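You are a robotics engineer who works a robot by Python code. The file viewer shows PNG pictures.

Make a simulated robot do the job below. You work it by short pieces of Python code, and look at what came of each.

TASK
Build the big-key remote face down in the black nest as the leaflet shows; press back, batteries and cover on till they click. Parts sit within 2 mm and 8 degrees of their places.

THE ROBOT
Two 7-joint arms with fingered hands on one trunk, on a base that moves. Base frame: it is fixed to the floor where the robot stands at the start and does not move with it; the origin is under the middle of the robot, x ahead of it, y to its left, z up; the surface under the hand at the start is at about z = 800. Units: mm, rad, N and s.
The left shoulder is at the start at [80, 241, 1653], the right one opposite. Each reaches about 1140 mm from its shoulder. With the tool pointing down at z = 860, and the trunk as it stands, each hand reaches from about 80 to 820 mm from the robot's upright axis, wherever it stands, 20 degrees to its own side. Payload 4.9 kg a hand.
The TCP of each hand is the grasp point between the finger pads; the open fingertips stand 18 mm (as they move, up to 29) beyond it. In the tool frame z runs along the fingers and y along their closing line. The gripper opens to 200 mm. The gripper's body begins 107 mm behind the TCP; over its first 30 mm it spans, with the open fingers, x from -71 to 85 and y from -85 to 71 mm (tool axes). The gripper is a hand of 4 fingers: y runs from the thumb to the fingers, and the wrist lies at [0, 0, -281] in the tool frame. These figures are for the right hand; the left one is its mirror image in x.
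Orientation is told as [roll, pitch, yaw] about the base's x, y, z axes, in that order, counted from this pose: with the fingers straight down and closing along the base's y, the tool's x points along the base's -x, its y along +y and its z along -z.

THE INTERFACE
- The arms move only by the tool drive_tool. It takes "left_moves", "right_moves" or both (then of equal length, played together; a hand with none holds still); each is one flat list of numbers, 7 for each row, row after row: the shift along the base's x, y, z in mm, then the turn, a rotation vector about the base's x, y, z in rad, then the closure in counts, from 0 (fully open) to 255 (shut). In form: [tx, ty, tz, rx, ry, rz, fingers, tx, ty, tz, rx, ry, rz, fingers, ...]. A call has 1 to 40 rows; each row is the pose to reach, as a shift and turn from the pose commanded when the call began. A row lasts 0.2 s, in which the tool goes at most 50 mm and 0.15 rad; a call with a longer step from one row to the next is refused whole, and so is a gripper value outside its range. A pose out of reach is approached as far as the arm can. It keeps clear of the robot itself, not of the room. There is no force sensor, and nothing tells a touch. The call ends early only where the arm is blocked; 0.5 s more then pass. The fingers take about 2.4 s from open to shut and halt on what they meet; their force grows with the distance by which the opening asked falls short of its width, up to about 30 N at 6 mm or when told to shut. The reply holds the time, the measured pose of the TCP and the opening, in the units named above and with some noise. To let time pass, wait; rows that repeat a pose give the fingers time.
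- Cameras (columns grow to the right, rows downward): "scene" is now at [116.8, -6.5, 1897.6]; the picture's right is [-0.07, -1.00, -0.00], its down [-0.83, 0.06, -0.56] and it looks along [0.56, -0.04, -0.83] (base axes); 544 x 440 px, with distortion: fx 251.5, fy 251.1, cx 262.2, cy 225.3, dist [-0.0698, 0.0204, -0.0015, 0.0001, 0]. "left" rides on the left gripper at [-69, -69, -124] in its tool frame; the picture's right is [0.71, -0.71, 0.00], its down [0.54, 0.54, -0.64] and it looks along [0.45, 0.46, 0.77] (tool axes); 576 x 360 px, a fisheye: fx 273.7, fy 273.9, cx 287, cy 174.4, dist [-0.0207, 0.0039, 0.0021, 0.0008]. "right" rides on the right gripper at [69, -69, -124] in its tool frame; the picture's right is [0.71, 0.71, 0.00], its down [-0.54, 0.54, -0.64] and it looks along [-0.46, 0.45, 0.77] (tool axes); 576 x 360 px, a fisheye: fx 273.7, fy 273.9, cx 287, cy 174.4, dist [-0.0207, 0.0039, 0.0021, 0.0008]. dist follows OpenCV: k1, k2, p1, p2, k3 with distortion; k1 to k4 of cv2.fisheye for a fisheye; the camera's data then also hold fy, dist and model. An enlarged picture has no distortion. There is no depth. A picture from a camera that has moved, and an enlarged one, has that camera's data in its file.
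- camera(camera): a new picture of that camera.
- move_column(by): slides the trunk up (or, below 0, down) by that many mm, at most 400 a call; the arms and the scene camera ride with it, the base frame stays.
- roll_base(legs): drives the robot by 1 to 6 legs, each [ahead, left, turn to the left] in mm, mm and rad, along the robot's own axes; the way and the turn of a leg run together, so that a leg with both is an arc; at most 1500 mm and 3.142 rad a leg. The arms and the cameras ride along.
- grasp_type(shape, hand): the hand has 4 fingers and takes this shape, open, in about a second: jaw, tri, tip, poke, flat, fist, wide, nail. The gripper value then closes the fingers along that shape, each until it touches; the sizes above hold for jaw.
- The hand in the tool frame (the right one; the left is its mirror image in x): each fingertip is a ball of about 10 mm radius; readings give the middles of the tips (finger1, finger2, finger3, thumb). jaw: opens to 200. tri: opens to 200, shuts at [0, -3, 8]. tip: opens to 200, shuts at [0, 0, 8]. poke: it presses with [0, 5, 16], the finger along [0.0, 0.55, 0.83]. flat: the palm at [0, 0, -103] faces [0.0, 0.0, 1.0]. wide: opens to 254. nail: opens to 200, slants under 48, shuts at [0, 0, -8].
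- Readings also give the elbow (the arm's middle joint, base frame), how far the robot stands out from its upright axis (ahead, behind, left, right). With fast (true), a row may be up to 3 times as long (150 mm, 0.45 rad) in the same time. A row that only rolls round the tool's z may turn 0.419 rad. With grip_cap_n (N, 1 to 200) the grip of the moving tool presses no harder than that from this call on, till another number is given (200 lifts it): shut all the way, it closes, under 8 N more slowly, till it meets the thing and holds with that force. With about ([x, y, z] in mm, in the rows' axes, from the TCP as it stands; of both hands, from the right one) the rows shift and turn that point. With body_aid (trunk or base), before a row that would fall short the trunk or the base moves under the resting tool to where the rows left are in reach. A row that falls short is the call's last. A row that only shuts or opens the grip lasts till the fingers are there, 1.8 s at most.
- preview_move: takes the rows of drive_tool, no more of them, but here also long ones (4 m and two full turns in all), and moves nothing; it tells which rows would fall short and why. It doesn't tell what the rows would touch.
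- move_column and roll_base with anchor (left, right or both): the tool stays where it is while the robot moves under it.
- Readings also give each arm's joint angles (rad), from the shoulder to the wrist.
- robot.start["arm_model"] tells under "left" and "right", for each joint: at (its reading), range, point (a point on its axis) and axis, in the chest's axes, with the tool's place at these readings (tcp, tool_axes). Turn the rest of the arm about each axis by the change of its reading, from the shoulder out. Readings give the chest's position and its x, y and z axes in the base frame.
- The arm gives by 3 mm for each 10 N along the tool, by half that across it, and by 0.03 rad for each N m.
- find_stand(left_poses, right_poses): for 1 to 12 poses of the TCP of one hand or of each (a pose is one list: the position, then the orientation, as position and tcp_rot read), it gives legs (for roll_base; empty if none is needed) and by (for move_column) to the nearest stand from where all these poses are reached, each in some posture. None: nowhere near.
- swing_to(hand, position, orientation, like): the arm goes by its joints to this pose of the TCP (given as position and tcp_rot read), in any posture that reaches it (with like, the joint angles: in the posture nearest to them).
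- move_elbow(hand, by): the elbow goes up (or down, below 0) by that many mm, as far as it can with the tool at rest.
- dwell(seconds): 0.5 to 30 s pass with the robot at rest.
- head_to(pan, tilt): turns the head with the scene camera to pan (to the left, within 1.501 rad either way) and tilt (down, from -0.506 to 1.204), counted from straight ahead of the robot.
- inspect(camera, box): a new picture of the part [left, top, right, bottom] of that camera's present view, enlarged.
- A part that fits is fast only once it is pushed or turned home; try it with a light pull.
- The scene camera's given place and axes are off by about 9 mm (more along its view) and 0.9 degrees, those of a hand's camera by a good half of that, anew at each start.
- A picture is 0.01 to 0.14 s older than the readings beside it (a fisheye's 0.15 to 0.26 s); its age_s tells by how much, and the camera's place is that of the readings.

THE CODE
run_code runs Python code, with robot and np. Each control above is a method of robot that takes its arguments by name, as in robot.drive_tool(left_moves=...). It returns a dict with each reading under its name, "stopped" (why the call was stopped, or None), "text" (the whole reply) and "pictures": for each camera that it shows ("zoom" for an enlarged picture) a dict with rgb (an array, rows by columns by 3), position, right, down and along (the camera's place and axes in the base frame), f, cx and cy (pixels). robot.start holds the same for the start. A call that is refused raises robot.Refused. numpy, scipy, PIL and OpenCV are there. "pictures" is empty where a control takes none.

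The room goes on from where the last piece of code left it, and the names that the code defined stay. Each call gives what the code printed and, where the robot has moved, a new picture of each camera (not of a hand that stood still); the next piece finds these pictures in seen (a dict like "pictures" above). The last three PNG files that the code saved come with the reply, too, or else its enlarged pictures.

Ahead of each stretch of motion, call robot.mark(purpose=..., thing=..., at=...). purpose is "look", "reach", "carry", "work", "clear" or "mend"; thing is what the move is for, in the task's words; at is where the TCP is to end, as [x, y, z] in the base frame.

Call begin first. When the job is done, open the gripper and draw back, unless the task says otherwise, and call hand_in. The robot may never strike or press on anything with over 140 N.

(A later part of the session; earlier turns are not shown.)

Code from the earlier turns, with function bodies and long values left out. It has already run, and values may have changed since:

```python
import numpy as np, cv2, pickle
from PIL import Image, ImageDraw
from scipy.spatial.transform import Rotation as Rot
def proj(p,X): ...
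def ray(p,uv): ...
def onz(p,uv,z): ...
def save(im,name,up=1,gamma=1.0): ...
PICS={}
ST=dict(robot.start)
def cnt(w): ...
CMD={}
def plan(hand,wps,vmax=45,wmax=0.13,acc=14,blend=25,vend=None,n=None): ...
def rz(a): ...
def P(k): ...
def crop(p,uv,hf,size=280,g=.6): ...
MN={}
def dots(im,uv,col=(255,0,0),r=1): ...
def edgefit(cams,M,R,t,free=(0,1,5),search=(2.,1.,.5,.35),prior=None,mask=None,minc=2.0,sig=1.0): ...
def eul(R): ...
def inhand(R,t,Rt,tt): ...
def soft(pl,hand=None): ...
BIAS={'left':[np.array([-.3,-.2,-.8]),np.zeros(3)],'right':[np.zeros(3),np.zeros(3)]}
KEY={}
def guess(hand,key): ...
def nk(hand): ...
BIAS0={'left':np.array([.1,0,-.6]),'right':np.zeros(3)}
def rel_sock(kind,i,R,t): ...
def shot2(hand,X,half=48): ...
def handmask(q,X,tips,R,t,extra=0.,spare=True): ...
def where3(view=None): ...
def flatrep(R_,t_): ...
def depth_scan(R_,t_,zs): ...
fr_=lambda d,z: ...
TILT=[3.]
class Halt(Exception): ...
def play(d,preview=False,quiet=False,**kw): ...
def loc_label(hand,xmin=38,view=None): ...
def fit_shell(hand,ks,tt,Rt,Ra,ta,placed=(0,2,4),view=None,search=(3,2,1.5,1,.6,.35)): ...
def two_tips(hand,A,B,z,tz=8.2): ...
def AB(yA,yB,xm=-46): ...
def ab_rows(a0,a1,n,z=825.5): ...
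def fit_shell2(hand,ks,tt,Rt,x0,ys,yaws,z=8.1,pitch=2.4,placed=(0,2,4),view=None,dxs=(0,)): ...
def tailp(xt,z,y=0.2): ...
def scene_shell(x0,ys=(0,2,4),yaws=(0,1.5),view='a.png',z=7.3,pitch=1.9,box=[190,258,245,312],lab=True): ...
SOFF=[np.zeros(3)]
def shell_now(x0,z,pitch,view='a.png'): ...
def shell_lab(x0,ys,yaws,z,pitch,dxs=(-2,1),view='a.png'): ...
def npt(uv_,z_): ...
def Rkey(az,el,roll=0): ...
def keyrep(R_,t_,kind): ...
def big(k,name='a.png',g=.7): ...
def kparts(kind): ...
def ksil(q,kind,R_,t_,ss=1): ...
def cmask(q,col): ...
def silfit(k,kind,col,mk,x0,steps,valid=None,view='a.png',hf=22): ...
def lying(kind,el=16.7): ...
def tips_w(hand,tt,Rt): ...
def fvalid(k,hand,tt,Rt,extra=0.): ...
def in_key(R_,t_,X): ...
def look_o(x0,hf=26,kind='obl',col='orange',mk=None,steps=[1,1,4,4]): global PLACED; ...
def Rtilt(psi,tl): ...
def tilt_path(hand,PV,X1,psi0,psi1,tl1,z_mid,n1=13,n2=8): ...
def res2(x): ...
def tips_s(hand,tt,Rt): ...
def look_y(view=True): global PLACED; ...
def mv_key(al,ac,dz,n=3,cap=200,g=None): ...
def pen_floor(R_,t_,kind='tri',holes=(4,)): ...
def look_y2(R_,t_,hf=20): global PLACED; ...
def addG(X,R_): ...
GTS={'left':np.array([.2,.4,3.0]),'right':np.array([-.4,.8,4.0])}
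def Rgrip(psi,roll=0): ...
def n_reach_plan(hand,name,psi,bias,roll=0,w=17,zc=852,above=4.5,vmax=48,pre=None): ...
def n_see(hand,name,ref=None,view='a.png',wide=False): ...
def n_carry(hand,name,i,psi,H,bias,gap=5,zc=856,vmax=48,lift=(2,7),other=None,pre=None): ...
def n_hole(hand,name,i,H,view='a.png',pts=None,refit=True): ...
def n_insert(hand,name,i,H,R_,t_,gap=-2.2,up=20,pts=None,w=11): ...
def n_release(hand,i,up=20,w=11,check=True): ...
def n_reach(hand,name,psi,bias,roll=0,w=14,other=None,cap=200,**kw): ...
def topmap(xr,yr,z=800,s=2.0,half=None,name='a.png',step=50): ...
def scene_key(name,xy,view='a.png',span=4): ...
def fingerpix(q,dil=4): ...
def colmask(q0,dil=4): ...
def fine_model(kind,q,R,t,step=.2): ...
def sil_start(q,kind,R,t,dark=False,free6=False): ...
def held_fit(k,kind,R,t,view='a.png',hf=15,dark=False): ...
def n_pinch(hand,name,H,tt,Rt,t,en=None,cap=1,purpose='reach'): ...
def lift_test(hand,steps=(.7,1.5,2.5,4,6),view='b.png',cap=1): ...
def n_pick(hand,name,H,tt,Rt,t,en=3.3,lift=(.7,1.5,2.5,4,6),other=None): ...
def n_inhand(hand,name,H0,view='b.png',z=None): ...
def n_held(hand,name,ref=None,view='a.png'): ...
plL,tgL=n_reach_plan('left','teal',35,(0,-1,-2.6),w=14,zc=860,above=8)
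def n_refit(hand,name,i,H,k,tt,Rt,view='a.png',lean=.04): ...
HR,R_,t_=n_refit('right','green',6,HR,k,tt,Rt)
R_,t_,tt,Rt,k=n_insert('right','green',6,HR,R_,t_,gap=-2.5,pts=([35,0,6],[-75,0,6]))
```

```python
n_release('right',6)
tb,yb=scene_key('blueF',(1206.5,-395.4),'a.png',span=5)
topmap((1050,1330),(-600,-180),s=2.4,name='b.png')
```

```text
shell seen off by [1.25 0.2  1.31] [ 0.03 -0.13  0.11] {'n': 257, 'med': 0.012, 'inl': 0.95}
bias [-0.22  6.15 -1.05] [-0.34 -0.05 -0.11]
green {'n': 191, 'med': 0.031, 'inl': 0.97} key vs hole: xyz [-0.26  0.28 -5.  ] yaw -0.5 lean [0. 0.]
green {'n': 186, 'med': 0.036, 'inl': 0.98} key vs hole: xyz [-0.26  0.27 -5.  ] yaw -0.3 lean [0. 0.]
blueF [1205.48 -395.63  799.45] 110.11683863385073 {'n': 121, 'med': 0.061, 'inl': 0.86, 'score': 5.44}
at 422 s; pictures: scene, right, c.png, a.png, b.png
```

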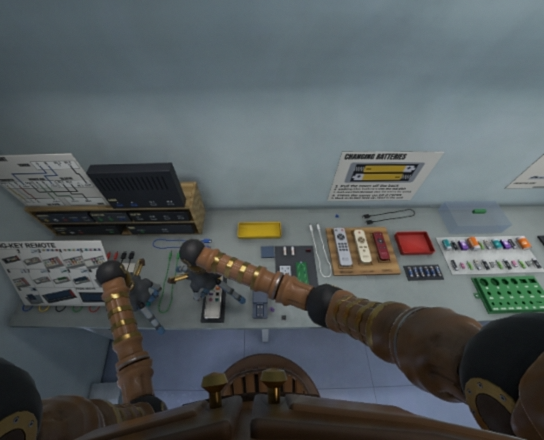

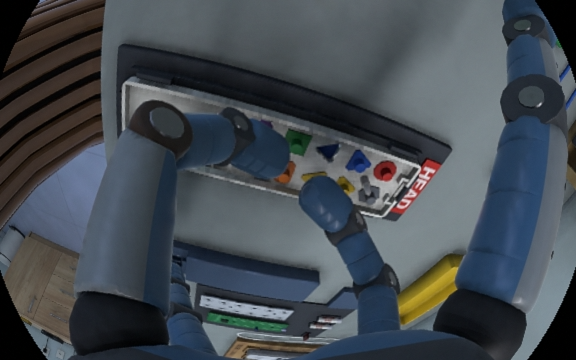

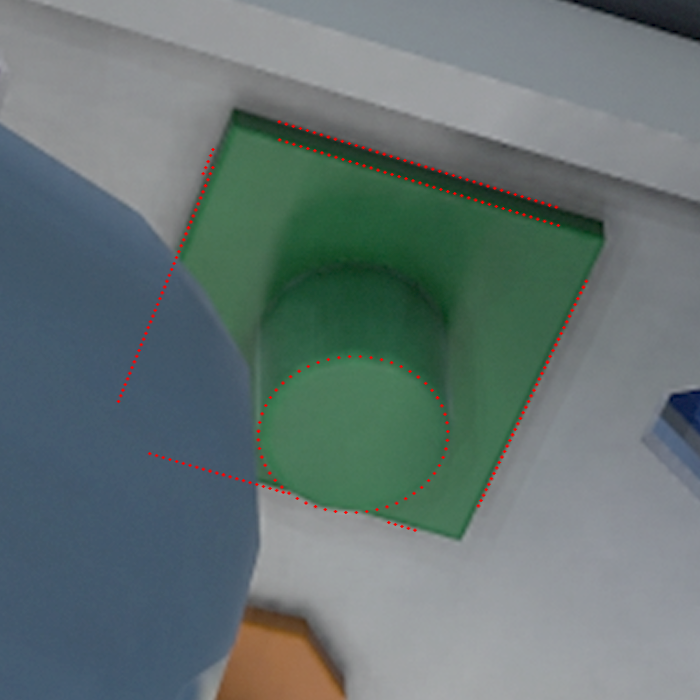

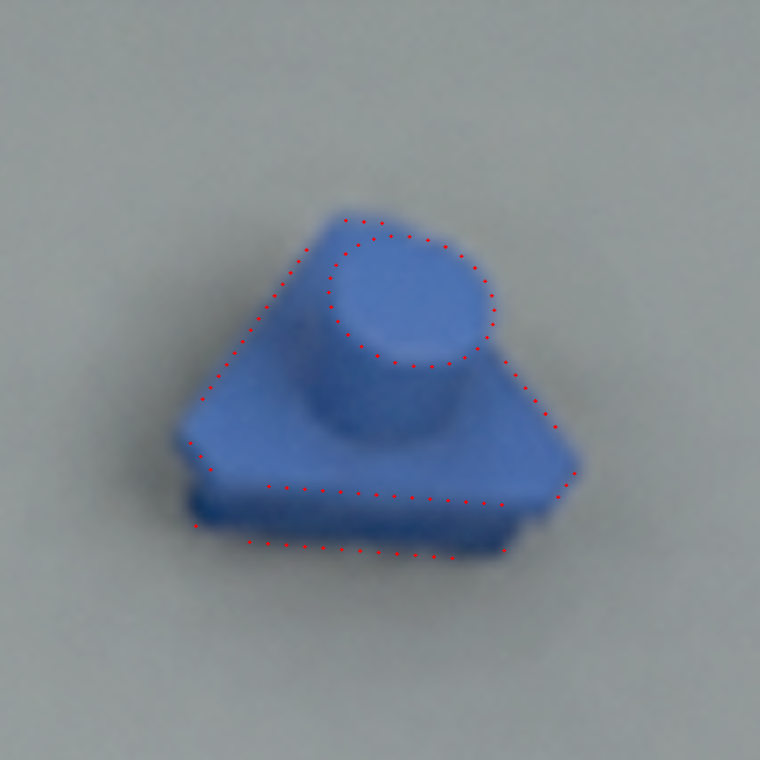

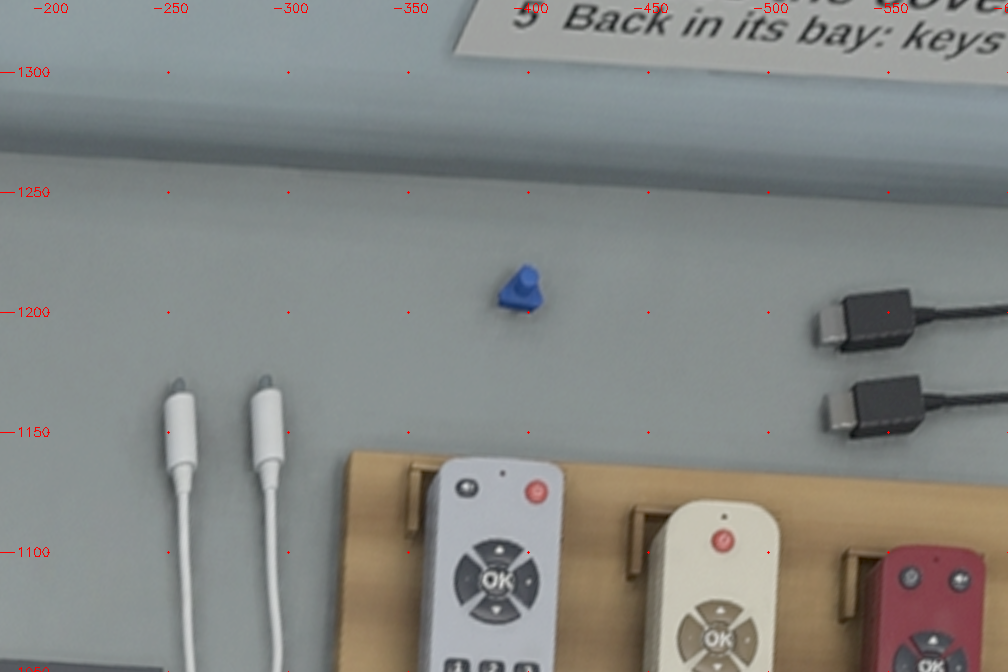

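```python
KEY['blueF'].update(t=tb,yaw=yb)
Xp=np.array([1270,-520,900.]); cand=[]
for k_,p_ in PICS.items():
    try:
        if 'rgb' not in p_: continue
        if (Xp-p_['position'])@p_['along']<50: continue
        uv=proj(p_,Xp)[0]; h_,w_=p_['rgb'].shape[:2]
        if 0<uv[0]<w_ and 0<uv[1]<h_: cand.append((k_,p_.get('cam'),np.round(p_['position']).tolist(),round(p_['f']),np.round(uv).tolist()))
    except Exception as e: pass
print(cand)
k=nk('right'); p=robot.camera(camera='right')['pictures']['right']
im=np.array(Image.fromarray(p['rgb']).resize((1152,720),Image.LANCZOS)); im=(255*(im/255.)**.7).astype(np.uint8)
m,Rm=MN['right']; q=dict(p); q['position']=m; q['right'],q['down'],q['along']=Rm.T
def on_x(uv,x): 
    d=ray(q,np.array(uv,float)); d=np.ravel(d); return m+d*(x-m[0])/d[0]
for nm,uv,x in [('thumb DIP',(238,123),11),('thumb PIP',(170,122),12),('thumb outer',(133,122),0),('thumb top',(160,101),0),('thumb base',(122,320),0),('finger DIP',(352,220),11),('finger PIP',(388,278),12)]: print(nm,np.round(on_x(uv,x)))
save(im,'a.png'); print(ST['right_fingertips'])
```

```text
[('r0g', 'right', [604.0, -387.0, 1210.0], 359, [86.0, 552.0]), ('s0f', 'scene', [117.0, -6.0, 1898.0], 1492, [382.0, 91.0]), ('s2d', 'scene', [155.0, -7.0, 1897.0], 1492, [362.0, 60.0]), ('s24b', 'scene', [502.0, 9.0, 1797.0], 1488, [421.0, 62.0]), ('s567', 'scene', [503.0, 13.0, 1808.0], 1252, [396.0, 75.0])]
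thumb DIP [ 11. -42. -18.]
thumb PIP [ 12. -65. -47.]
thumb outer [  0. -73. -43.]
thumb top [  0. -71. -24.]
thumb base [  0. -50. -99.]
finger DIP [ 11.  39. -24.]
finger PIP [ 12.  61. -50.]
[[146.2, -0.5, -14.2], [-0.1, 19.1, -8.2], [-145.2, 0.1, -13.3], [0.5, -17.8, -8.6]]
at 422 s; pictures: a.png
```

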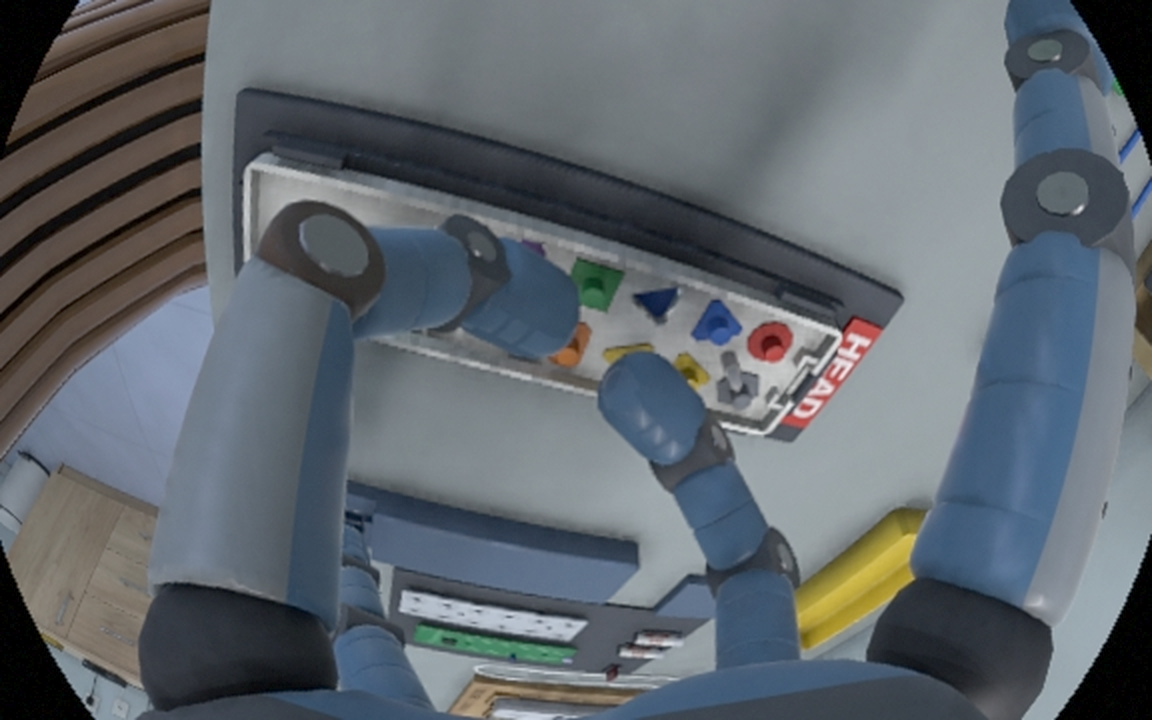

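```python
def wallimg(k,x0,yr=(-640,-330),zr=(780,960),s=1.5):
    q=P(k); ys=np.arange(yr[1],yr[0],-1/s); zs=np.arange(zr[1],zr[0],-1/s); Z,Y=np.meshgrid(zs,ys,indexing='ij'); X=x0+(Y+395)*np.tan(np.radians(3.2))
    uv=proj(q,np.stack([X.ravel(),Y.ravel(),Z.ravel()],1)).reshape(*X.shape,2).astype(np.float32); h_,w_=q['rgb'].shape[:2]
    ok=(uv[...,0]>1)&(uv[...,0]<w_-2)&(uv[...,1]>1)&(uv[...,1]<h_-2); return cv2.remap(q['rgb'],uv[...,0],uv[...,1],cv2.INTER_LINEAR),ok
for a,b in (('s0f','s24b'),('s0f','s567'),('s2d','s567'),('r0g','s567')):
    sc=[]
    for x0 in range(1200,1400,4):
        A,oa=wallimg(a,x0,zr=(815,960)); B,ob=wallimg(b,x0,zr=(815,960)); ok=oa&ob
        if ok.sum()<3000: continue
        hp=lambda I:(lambda g:cv2.GaussianBlur(g,(0,0),2)-cv2.GaussianBlur(g,(0,0),10))(I.mean(2).astype(np.float32)); ok=cv2.erode(ok.astype(np.uint8),np.ones((21,21)))>0
        sc.append((round(np.corrcoef(hp(A)[ok],hp(B)[ok])[0,1],2),x0))
    print(a,b,sorted(sc)[-4:])
save(np.vstack([np.hstack([wallimg(k_,1275)[0] for k_ in ks]) for ks in (('s0f','s567'),('r0g','s24b'))]),'a.png')
```

```text
s0f s24b [(np.float64(0.59), 1260), (np.float64(0.72), 1272), (np.float64(0.81), 1264), (np.float64(0.86), 1268)]
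s0f s567 [(np.float64(0.49), 1260), (np.float64(0.73), 1272), (np.float64(0.74), 1264), (np.float64(0.85), 1268)]
s2d s567 [(np.float64(0.61), 1260), (np.float64(0.87), 1272), (np.float64(0.88), 1264), (np.float64(0.99), 1268)]
r0g s567 [(np.float64(0.24), 1236), (np.float64(0.24), 1300), (np.float64(0.47), 1268), (np.float64(0.53), 1264)]
at 422 s; pictures: a.png
```

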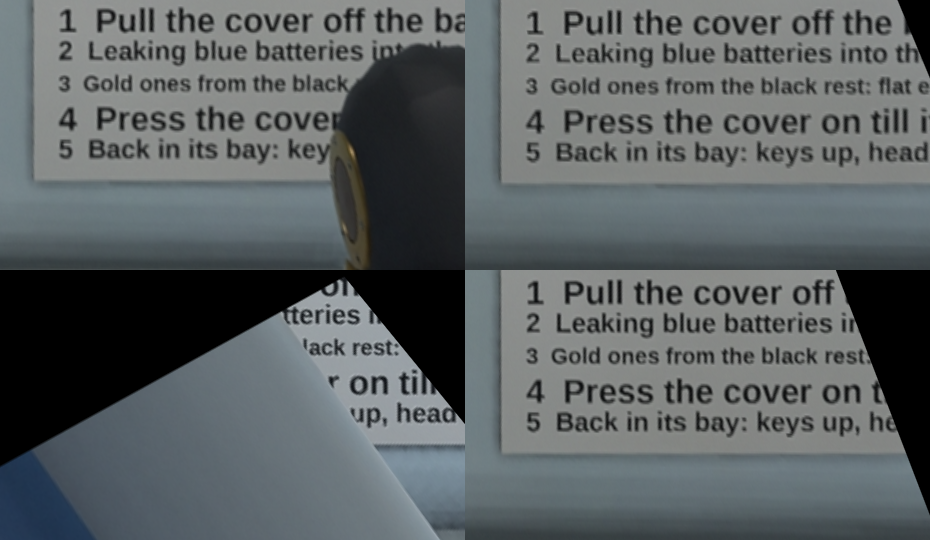

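```python
TILT[0]=22
Rg=Rgrip(-84,-17); print('tool z',Rg[:,2],'tool y',Rg[:,1])
bias=np.array([-1.5,4.5,-1.5]); BIAS['right']=[bias.copy(),np.zeros(3)]
Gk=KEY['blueF']['t']+[0,0,10.2]; tg=Gk+[-10,-1,33]-Rg@GTS['right']-bias
p0,Rc,g=CMD['right']
pl=soft(plan('right',[(np.r_[p0[:2],874]+[8,-14,0],None,cnt(12)),(np.r_[tg[:2]-[25,-15],878],Rg,cnt(12)),(tg,None,cnt(12))],vmax=48,acc=20,vend=11,blend=22),'right')
print(len(pl),tg,[np.round(p[0]).tolist() for p in pl[-6:]]); print(play({'right':pl},preview=True))
print(play({'right':pl+[(tg+[10,1,-33],Rg,cnt(12))]},preview=True))
```

```text
tool z [ 0.29  0.03 -0.96] tool y [0.95 0.1  0.29]
20 [1194.36 -401.11  847.54] [[1161.0, -369.0, 878.0], [1176.0, -390.0, 869.0], [1188.0, -397.0, 855.0], [1193.0, -401.0, 849.0], [1194.0, -401.0, 848.0], [1194.0, -401.0, 848.0]]
every row is in reach
right fingertips at the last pose, as now bent (base frame): [[1175.0, -255.0, 860.0], [1210.0, -398.0, 860.0], [1205.0, -545.0, 860.0], [1175.0, -402.0, 849.0]]
every row is in reach
right fingertips at the last pose, as now bent (base frame): [[1185.0, -254.0, 827.0], [1220.0, -397.0, 827.0], [1215.0, -544.0, 827.0], [1185.0, -401.0, 816.0]]
at 422 s; pictures: scene
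```

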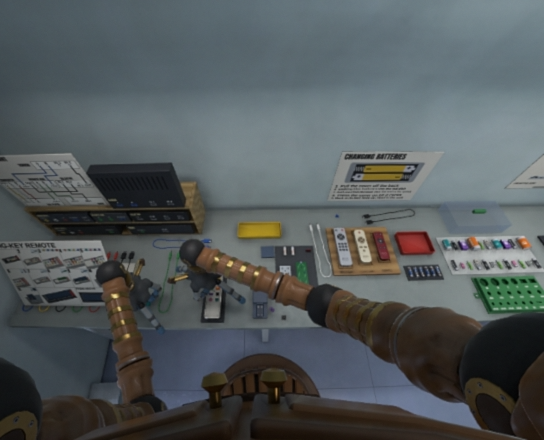

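```python
robot.mark(purpose='reach',thing='blue key',at=[float(v) for v in tg]); play({'right':pl},grip_cap_n=200)
HR,tR,ttR,RtR=n_see('right','blueF',None,view='a.png',wide=True)
p=robot.camera(camera='right')['pictures']['right']; im=np.array(Image.fromarray(p['rgb']).resize((1152,720),Image.LANCZOS)); save((255*(im/255.)**.7).astype(np.uint8),'b.png')
```

```text
right t 426.5 pos [1194.1 -400.3  848.9] err [-0.26  0.81  1.36] rpy [ 16.84   0.11 -84.17] rerr [ 0.1   0.17 -0.17] w 11.4 q [0.738, 0.656, -0.967, 0.967, 0.56, -1.11, -0.091] chestz 1562.1
  tips [[145.5, 0.0, -12.7], [0.0, 14.6, -8.0], [-142.7, -0.3, -10.9], [-0.6, -15.9, -8.1]]
bias [-0.86  4.55 -0.38] [ 0.04  0.18 -0.12]
blueF was [1205.48 -395.63  799.45] 110.1 now [1206.68 -392.91  799.45] 109.2 {'n': 117, 'med': 0.035, 'inl': 0.77, 'score': 4.11} in tool [ 2.23 -0.9  49.57] | by size [ 1.86 -0.44 50.58]
G in key frame [-10.6  -3.7  44.3]
at 427 s; pictures: scene, right, a.png, b.png
```

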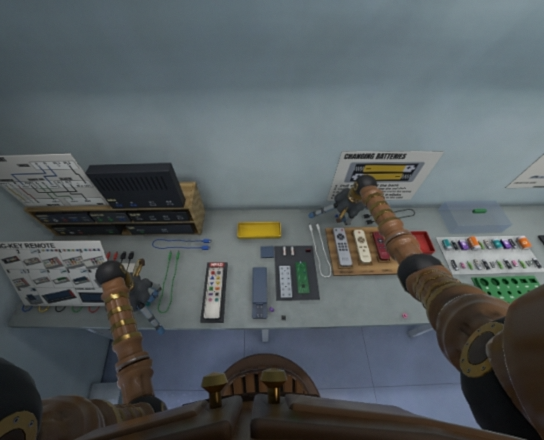

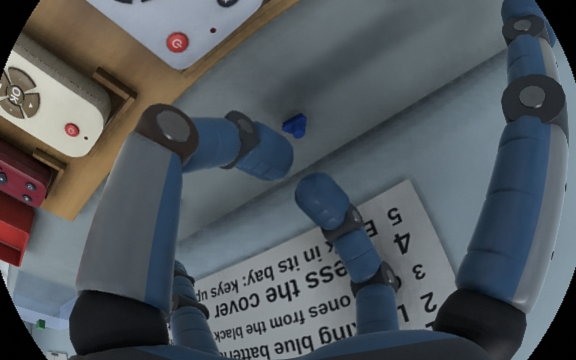

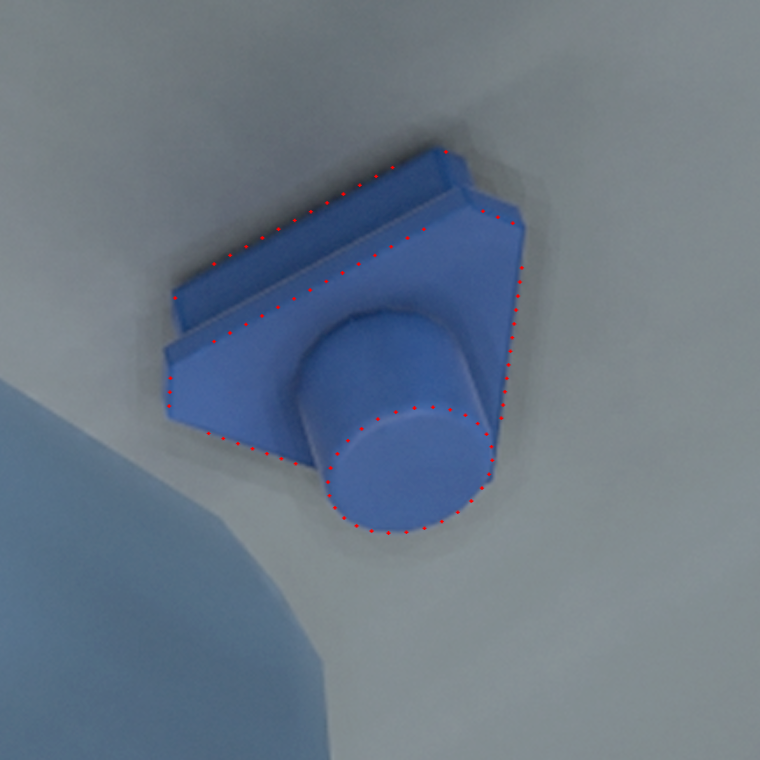

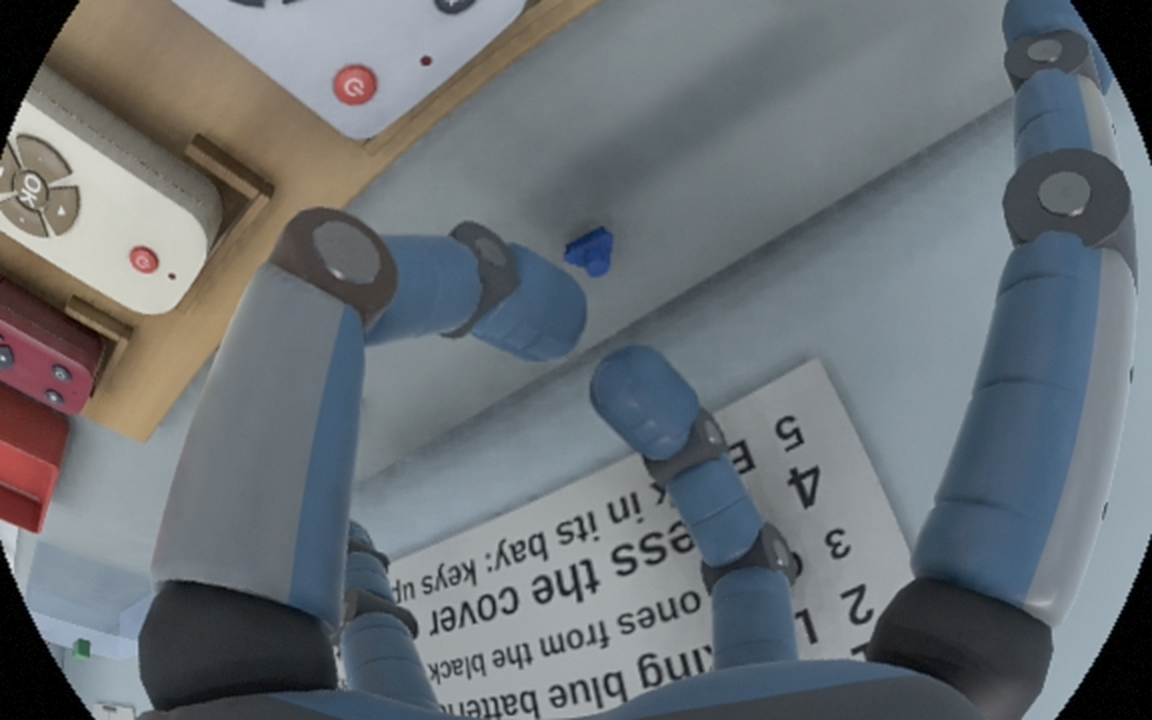

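```python
def fullcam(hand,tt,Rt,p):
    m,Rm=MN[hand]; q=dict(p); q['position']=tt+Rt@m; q['right'],q['down'],q['along']=(Rt@Rm).T; return q
def tri2(o1,d1,o2,d2):
    d1=d1/np.linalg.norm(d1); d2=d2/np.linalg.norm(d2); s=np.linalg.lstsq(np.c_[d1,-d2],o2-o1,rcond=None)[0]; a,b=o1+s[0]*d1,o2+s[1]*d2; return (a+b)/2,np.linalg.norm(a-b)
q=fullcam('right',ttR,RtR,p); cs=P('s567')['position']-SOFF[0]
for nm,uv,W in [('poster corner',(818,357),(1308.3,-369.6,800)),('red button',(355,85),(1125,-403.3,800)),('led',(426,61),(1133,-389.5,800))]:
    print(nm,tri2(q['position'],np.ravel(ray(q,(np.array(uv)+.5)/2-.5)),cs,np.array(W)-cs))
for uv in [(362,139),(400,118),(480,45),(335,128)]: print('remote edge',onz(q,(np.array(uv)+.5)/2-.5,832))
for uv in [(1000,102),(700,285),(400,462)]: print('bench edge',onz(q,(np.array(uv)+.5)/2-.5,799.5))
Gk=tR+[0,0,10.2]; Tt=Gk-RtR@GTS['right']
for nm,X in [('wall PIP',(0,61,-49)),('near PIP',(0,-62,-48)),('near DIP',(0,-39,-20)),('near tip',(0,-15.5,-8))]: print(nm,Tt+RtR@np.array(X))
```

```text
poster corner (array([1264.4 , -348.52,  853.85]), np.float64(0.8813634690045925))
red button (array([1121.69, -400.29,  804.91]), np.float64(1.7868989077155355))
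led (array([1127.66, -383.67,  808.94]), np.float64(4.36996971520372))
remote edge [[1122.29 -396.34  832.  ]]
remote edge [[1124.79 -387.1   832.  ]]
remote edge [[1125.96 -364.62  832.  ]]
remote edge [[1117.11 -398.05  832.  ]]
bench edge [[1268.64 -257.17  799.5 ]]
bench edge [[1264.58 -372.78  799.5 ]]
bench edge [[1254.1  -550.24  799.5 ]]
wall PIP [1248.05 -388.42  877.6 ]
near PIP [1131.22 -400.41  841.05]
near DIP [1161.17 -397.31  820.9 ]
near tip [1187.   -394.64  816.22]
at 427 s; pictures: none, as the robot has not moved
```

```python
p0,Rc,g=CMD['right']; Rg=Rgrip(-80.5,-17); b=BIAS['right'][0]
tg=tR+[-1,0,10.2+8]-Rg@GTS['right']-b
pl=soft(plan('right',[(tg+[-1,0,12],Rg,cnt(9)),(tg,None,cnt(9))],vmax=16,acc=10,vend=5,blend=6),'right'); print([np.round(p_[0],1).tolist() for p_ in pl])
robot.mark(purpose='reach',thing='blue key',at=[float(v) for v in tg]); play({'right':pl})
HR,tR,ttR,RtR=n_see('right','blueF',None,view='a.png')
```

```text
[[1198.2, -399.6, 841.3], [1202.6, -397.8, 832.1], [1203.6, -397.6, 825.2], [1203.9, -397.6, 822.0], [1203.9, -397.6, 821.5], [1203.9, -397.6, 821.4]]
right t 428.1 pos [1203.5 -396.   821.3] err [-0.42  1.6  -0.12] rpy [ 16.79   0.11 -80.56] rerr [ 0.08  0.23 -0.06] w 9.1 q [0.665, 0.691, -0.948, 0.813, 0.625, -1.014, -0.194] chestz 1562.1
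  tips [[142.3, -0.1, -10.0], [-1.1, 13.6, -7.2], [-145.5, 0.0, -12.5], [-0.6, -13.7, -8.4]]
bias [-1.14  4.55 -0.41] [ 0.07  0.14 -0.1 ]
blueF was [1206.68 -392.91  799.45] 109.2 now [1208.32 -394.75  799.45] 109.6 {'n': 48, 'med': 0.048, 'inl': 0.96, 'score': 5.16} in tool [-2.61 -1.3  22.13] | by size [-1.58 -2.54 19.75]
G in key frame [-2.9  1.8 18.2]
at 428 s; pictures: scene, right, a.png
```

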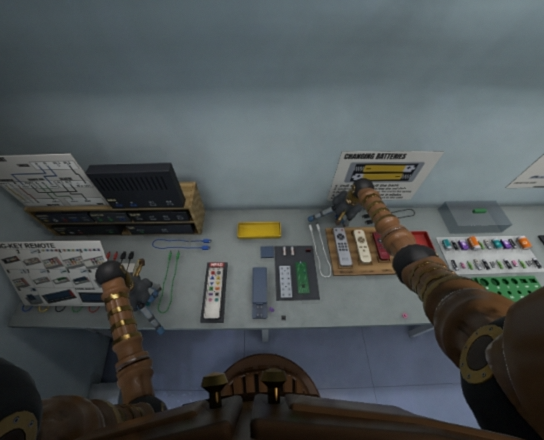

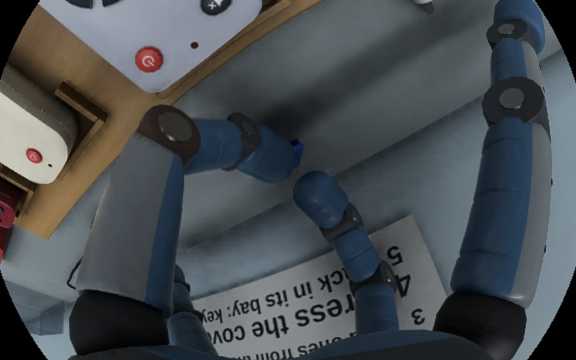

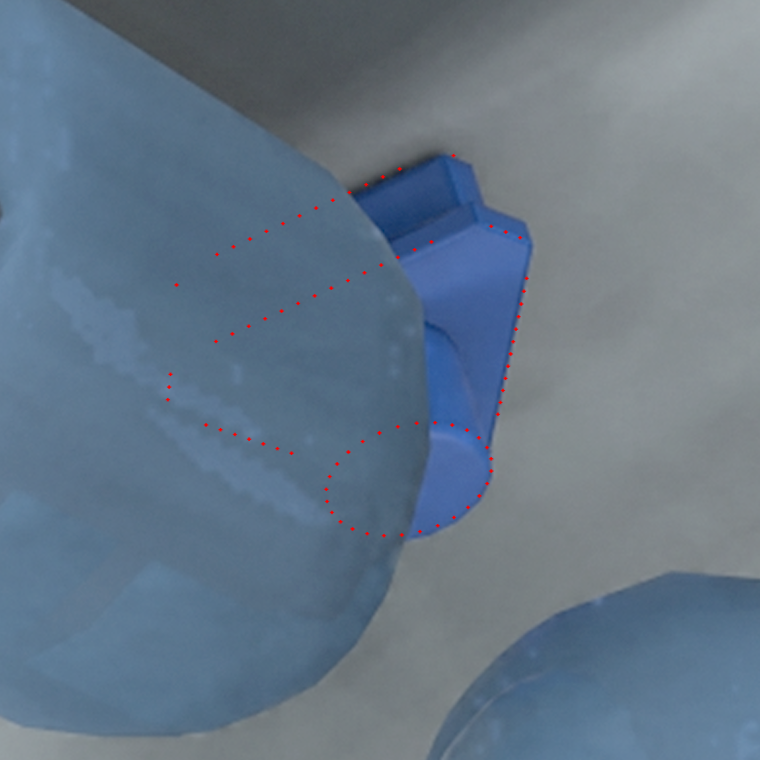

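```python
p0,Rc,g=CMD['right']; d=np.array([1.7,-1.1,-6.5]); tg=p0+d; lat=np.r_[d[:2],0]
robot.mark(purpose='reach',thing='blue key',at=[float(v) for v in tg])
play({'right':[(p0+lat+[0,0,d[2]*.45],Rc,g),(p0+lat+[0,0,d[2]*.92],Rc,g),(tg,Rc,g),(tg,Rc,255),(tg,Rc,255)]},grip_cap_n=1)
def held6(hand,name,R,t,view='a.png'):
    k=shot2(hand,t+[0,0,6],44); b0=BIAS0[hand].copy(); BIAS0[hand]=BIAS[hand][0]*[1.6,1.6,1]; tt,Rt=guess(hand,k); BIAS0[hand]=b0; q=P(k); kind=KEY[name]['kind']; m=colmask(q); res=[]
    ax=Rt[:,0]; G=t+R@[0,0,10.2]
    for a in (-4,0,5,10,15,20):
        D=Rot.from_rotvec(np.radians(a)*ax*np.sign(np.cross(ax,[0,0,1])@-Rt[:,2] or 1)).as_matrix(); R1=D@R; t1=G-R1@[0,0,10.2]
        try:
            import io,contextlib
            with contextlib.redirect_stdout(io.StringIO()): R1,t1=sil_start(q,kind,R1,t1)
            M=fine_model(kind,q,R1,t1); R1,t1,inf=edgefit([q],M,R1,t1,free=(0,1,3,4,5),search=(.4,.3,.22),mask=m,minc=1.0,prior=np.array([1,1,1,.06,.06,.05])); res.append((inf['n']*inf['inl'],R1,t1,inf,M,a))
        except Exception as e: print(a,e)
    res.sort(key=lambda x:-x[0])
    for r_ in res: print(r_[5],r_[3],'t',r_[2],'lean',np.round(np.degrees(r_[1][:2,2]),1),'yaw',round(eul(r_[1])[2],1),'G in tool',Rt.T@(r_[2]+r_[1]@[0,0,10.2]-tt))
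    _,R1,t1,inf,M,a=res[0]; uv=proj(q,t1+[0,0,5])[0]; h_=16*q['f']/((t1-q['position'])@q['along']); s=800/(2*h_); im=crop(q,uv,h_,800); X=t1+M[::2,:3]@R1.T; ok=m(q,X)
    im=dots(im,(proj(q,X[ok])-uv)*s+399.5,(255,0,0),1.); im=dots(im,(proj(q,X[~ok])-uv)*s+399.5,(0,255,255),.7); save(im,view); return inhand(R1,t1,Rt,tt),R1,t1,k
Gw=CMD['right'][0]+BIAS['right'][0]+Rc@GTS['right']
HB,R1,t1,k=held6('right','blueF',rz(np.radians(109.4)),Gw-[0,0,10.2])
```

```text
right t 430.0 pos [1206.4 -397.9  813.9] err [ 0.78  0.8  -1.02] rpy [ 16.79   0.11 -80.56] rerr [ 0.08  0.23 -0.06] w 0.3 q [0.642, 0.702, -0.941, 0.768, 0.639, -0.988, -0.206] chestz 1562.1
  tips [[140.5, -0.1, -7.5], [0.5, 9.1, -8.3], [-143.7, 0.3, -11.3], [0.4, -9.3, -8.3]]
0 {'n': 115, 'med': 0.009, 'inl': 0.96} t [1207.5  -393.8   800.92] lean [ 2.7 -1.3] yaw 111.0 G in tool [-0.31  1.8   4.31]
5 {'n': 114, 'med': 0.008, 'inl': 0.96} t [1207.46 -393.78  800.96] lean [ 2.5 -1.4] yaw 111.0 G in tool [-0.29  1.75  4.25]
-4 {'n': 112, 'med': 0.007, 'inl': 0.96} t [1207.45 -393.8   800.94] lean [ 3.1 -1.1] yaw 111.1 G in tool [-0.29  1.83  4.29]
20 {'n': 97, 'med': 0.013, 'inl': 0.98} t [1207.99 -394.06  801.53] lean [-9.8  2.5] yaw 105.8 G in tool [0.38 0.36 3.39]
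10 {'n': 98, 'med': 0.016, 'inl': 0.95} t [1207.89 -394.36  801.07] lean [-2.3  5.4] yaw 107.5 G in tool [0.39 1.47 4.09]
15 {'n': 95, 'med': 0.014, 'inl': 0.98} t [1208.2  -394.15  801.27] lean [-9.1  2.7] yaw 105.9 G in tool [0.27 0.6  3.72]
at 430 s; pictures: scene, right, a.png
```

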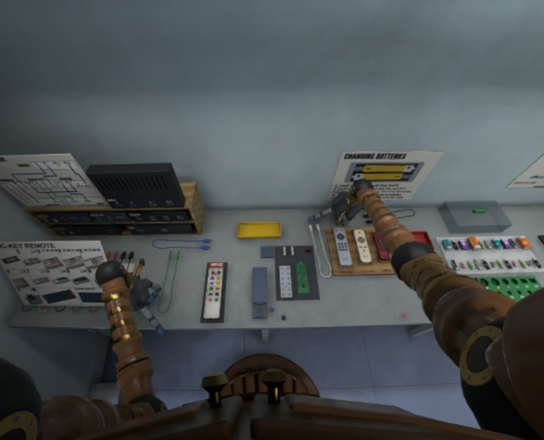

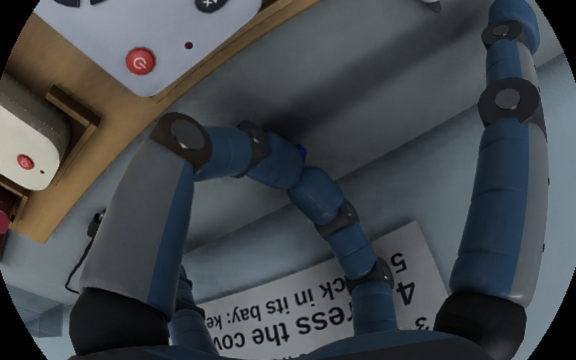

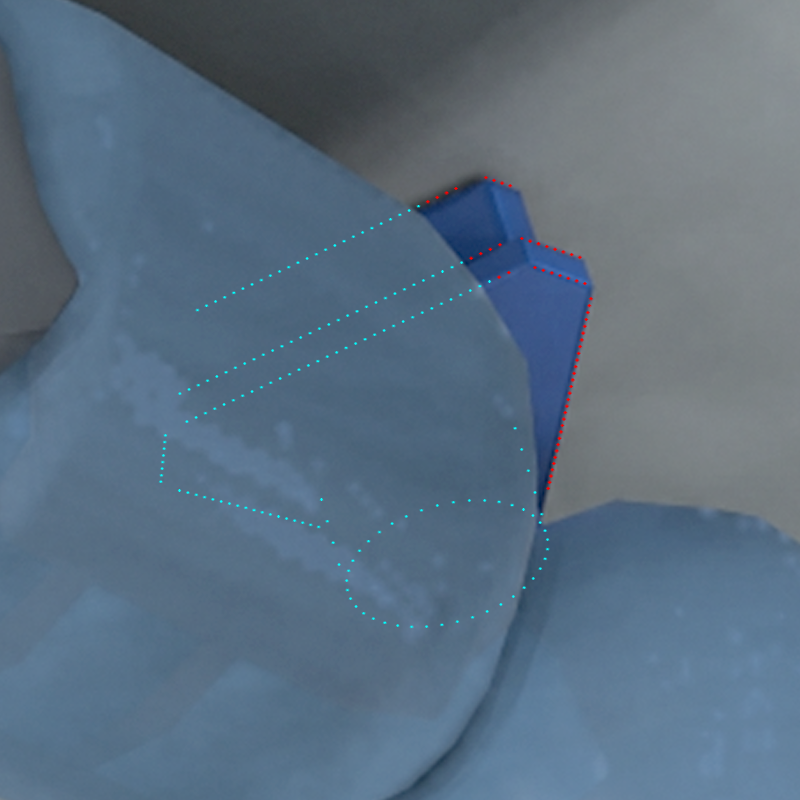

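```python
robot.mark(purpose='carry',thing='blue key',at=[float(v) for v in CMD['right'][0]+[0,0,6]]); lift_test('right')
```

```text
right t 431.3 pos [1205.1 -397.3  821.4] err [-0.52  1.4   0.48] rpy [ 16.79   0.11 -80.56] rerr [ 0.08  0.23 -0.06] w 0.3 q [0.658, 0.696, -0.942, 0.801, 0.628, -1.009, -0.199] chestz 1562.1
  tips [[137.7, 0.1, -6.6], [0.5, 9.1, -8.3], [-141.2, -0.2, -8.9], [0.4, -9.3, -8.3]]
at 431 s; pictures: scene, right, b.png
```

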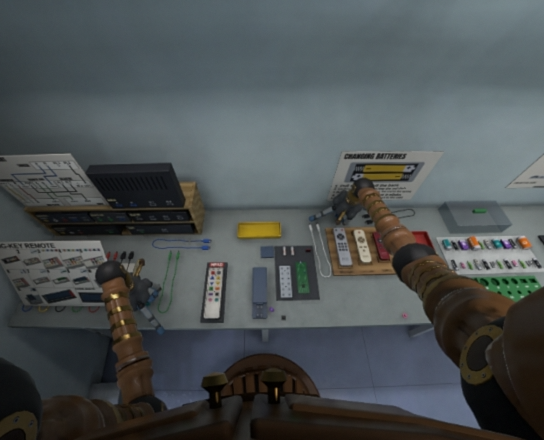

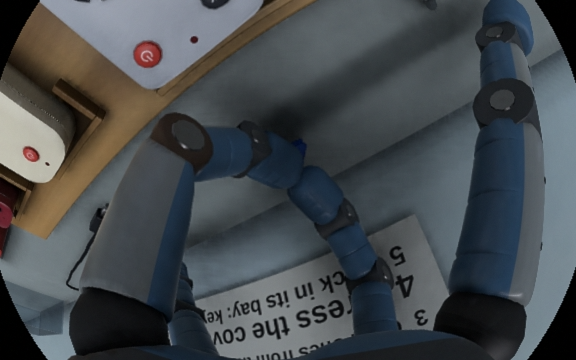

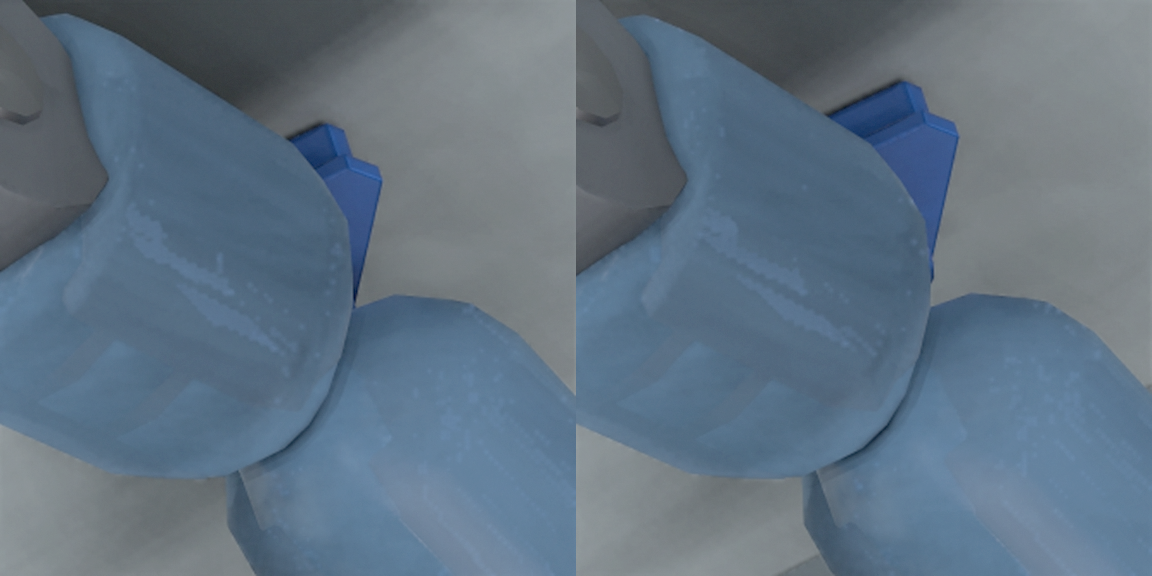

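```python
p0,Rc,g=CMD['right']; robot.mark(purpose='mend',thing='blue key',at=[float(v) for v in p0])
play({'right':[(p0,Rc,cnt(10))]},grip_cap_n=200)
HR,tR,ttR,RtR=n_see('right','blueF',None,view='a.png')
k=list(PICS)[-1]; q=P(k); R=rz(np.radians(KEY['blueF']['yaw'])); M=fine_model('tri',q,R,tR); m=colmask(q)
for dz in (-2,0,2):
    c=q['position']; t0=c+(tR-c)*(1-dz/(c[2]-tR[2])); R1,t1,inf=edgefit([q],M,R,t0,free=(0,1,2,5),search=(.35,.25,.2),mask=m,minc=1); print(dz,t1,inf)
```

```text
right t 432.4 pos [1204.7 -397.2  820.9] err [-0.92  1.5  -0.02] rpy [ 16.9    0.11 -80.67] rerr [ 0.1   0.12 -0.17] w 9.9 q [0.66, 0.695, -0.942, 0.801, 0.628, -1.007, -0.199] chestz 1562.1
  tips [[142.3, 0.7, -9.3], [0.0, 14.4, -8.4], [-146.5, 0.0, -12.8], [-0.8, -14.7, -7.6]]
bias [-1.08  4.8  -0.3 ] [ 0.03  0.   -0.14]
blueF was [1208.32 -394.75  799.45] 109.6 now [1210.55 -393.68  799.45] 109.8 {'n': 61, 'med': 0.054, 'inl': 0.9, 'score': 4.83} in tool [-0.77 -0.48 21.99] | by size [ 0.31 -1.83 19.47]
G in key frame [-3.4 -0.1 17.8]
-2 [1209.11 -393.26  800.91] {'n': 219, 'med': 0.029, 'inl': 0.81}
0 [1206.7  -392.4   802.98] {'n': 197, 'med': 0.023, 'inl': 0.84}
2 [1206.55 -392.35  803.11] {'n': 194, 'med': 0.018, 'inl': 0.84}
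at 432 s; pictures: scene, right, a.png
```

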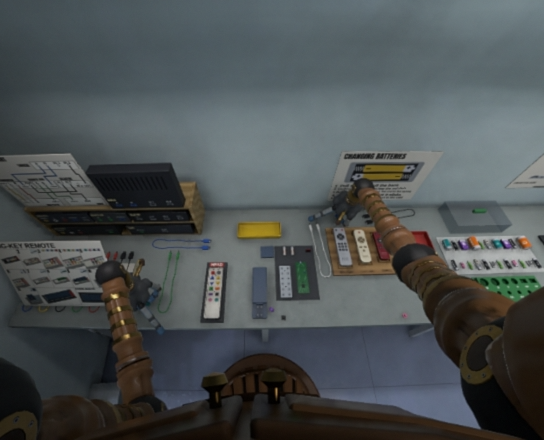

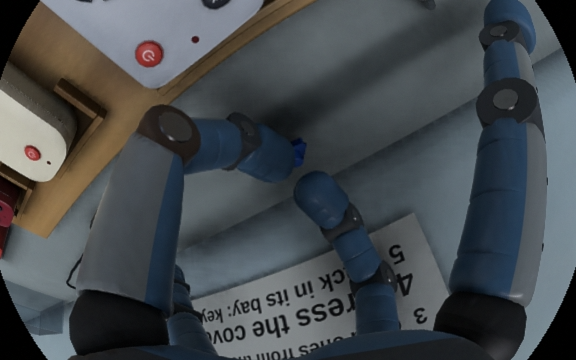

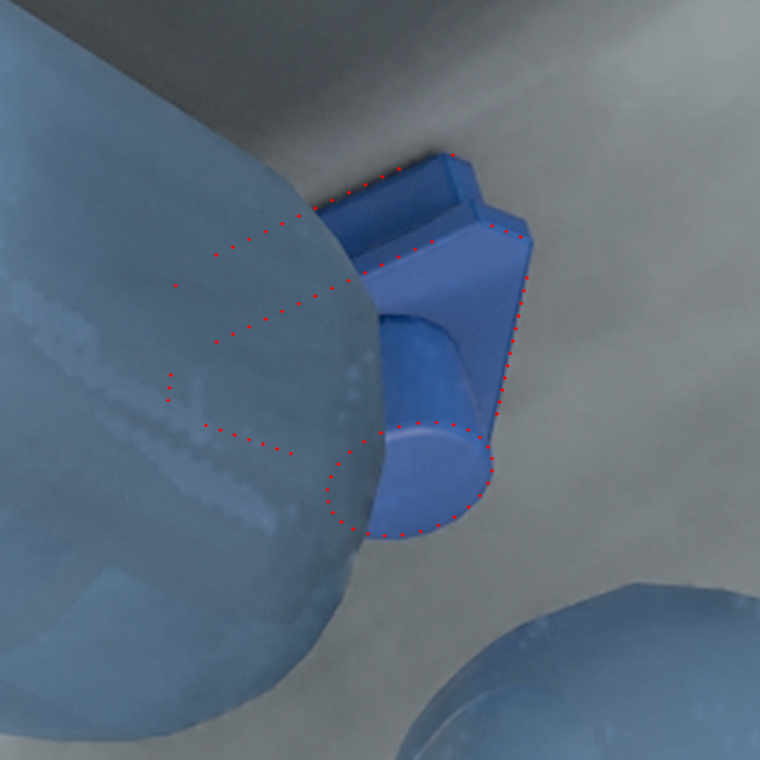

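```python
p0,Rc,g=CMD['right']; d=np.array([1.5,0,-8.5]); tg=p0+d; lat=np.r_[d[:2],0]
robot.mark(purpose='mend',thing='blue key',at=[float(v) for v in tg])
play({'right':[(p0+lat+[0,0,d[2]*.45],Rc,g),(p0+lat+[0,0,d[2]*.92],Rc,g),(tg,Rc,g),(tg,Rc,255),(tg,Rc,255)]},grip_cap_n=1)
robot.mark(purpose='carry',thing='blue key',at=[float(v) for v in CMD['right'][0]+[0,0,7]]); lift_test('right',steps=(.6,1.2,1.9,2.8,4.2,7))
```

```text
right t 434.3 pos [1208.  -397.2  811.7] err [ 0.88  1.5  -0.72] rpy [ 16.9    0.11 -80.67] rerr [ 0.1   0.12 -0.17] w 2.0 q [0.632, 0.705, -0.934, 0.747, 0.644, -0.976, -0.213] chestz 1562.1
  tips [[142.9, 0.3, -11.1], [-0.9, 11.4, -8.2], [-140.4, -0.2, -9.6], [0.3, -10.8, -8.5]]
right t 435.9 pos [1205.9 -397.7  819.3] err [-1.22  1.   -0.12] rpy [ 16.9    0.11 -80.67] rerr [ 0.1   0.12 -0.17] w 1.8 q [0.648, 0.7, -0.935, 0.782, 0.632, -0.998, -0.204] chestz 1562.1
  tips [[142.5, -0.7, -8.9], [-0.3, 10.0, -7.9], [-140.4, -0.2, -9.6], [0.3, -10.8, -8.5]]
at 436 s; pictures: scene, right, b.png
```

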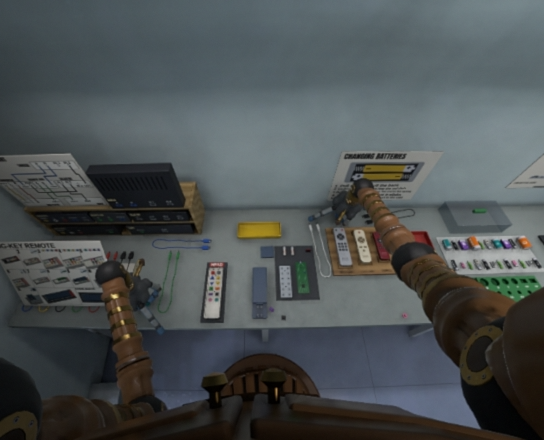

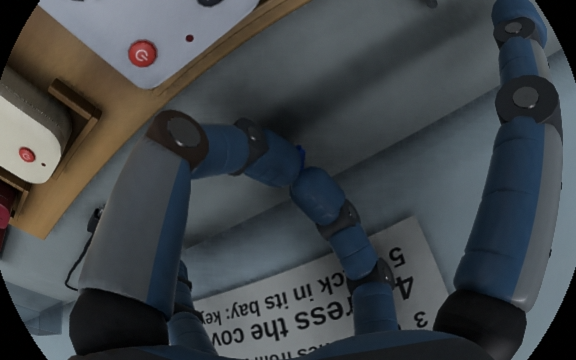

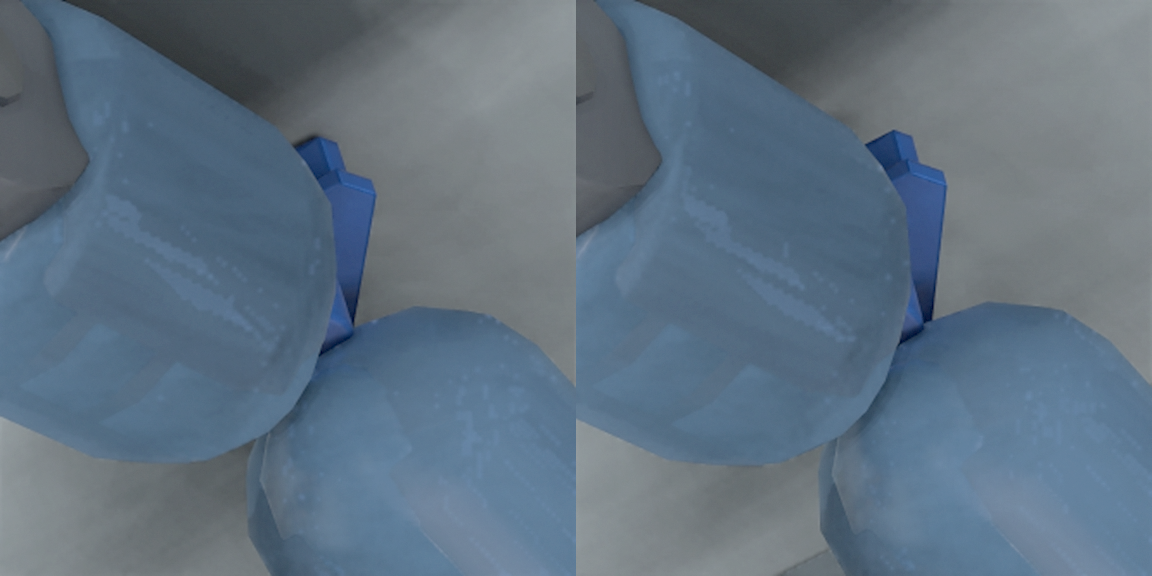

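```python
Gw=CMD['right'][0]+BIAS['right'][0]+CMD['right'][1]@GTS['right']
HB,R1,t1,k=held6('right','blueF',rz(np.radians(111)),Gw-[0,0,10.2]); print(HB[1])
```

```text
10 {'n': 125, 'med': 0.01, 'inl': 0.98} t [1208.84 -394.31  805.68] lean [-2.7 -2.4] yaw 114.1 G in tool [-0.89  1.34  3.61]
5 {'n': 124, 'med': 0.012, 'inl': 0.98} t [1208.96 -394.35  805.57] lean [-2.7 -2.5] yaw 114.1 G in tool [-0.95  1.42  3.75]
-4 {'n': 122, 'med': 0.012, 'inl': 0.99} t [1208.96 -394.36  805.55] lean [-2.5 -2.3] yaw 114.1 G in tool [-0.95  1.45  3.77]
0 {'n': 123, 'med': 0.012, 'inl': 0.98} t [1208.99 -394.37  805.53] lean [-2.5 -2.4] yaw 114.1 G in tool [-0.96  1.46  3.8 ]
15 {'n': 106, 'med': 0.007, 'inl': 0.98} t [1209.54 -394.72  805.88] lean [-11.8   2.4] yaw 110.6 G in tool [-0.28  0.55  3.38]
20 {'n': 85, 'med': 0.01, 'inl': 0.93} t [1210.35 -394.26  806.14] lean [-18.2  -4.3] yaw 111.5 G in tool [-0.97  0.09  3.31]
[-0.55 -1.1  13.5 ]
at 436 s; pictures: a.png
```

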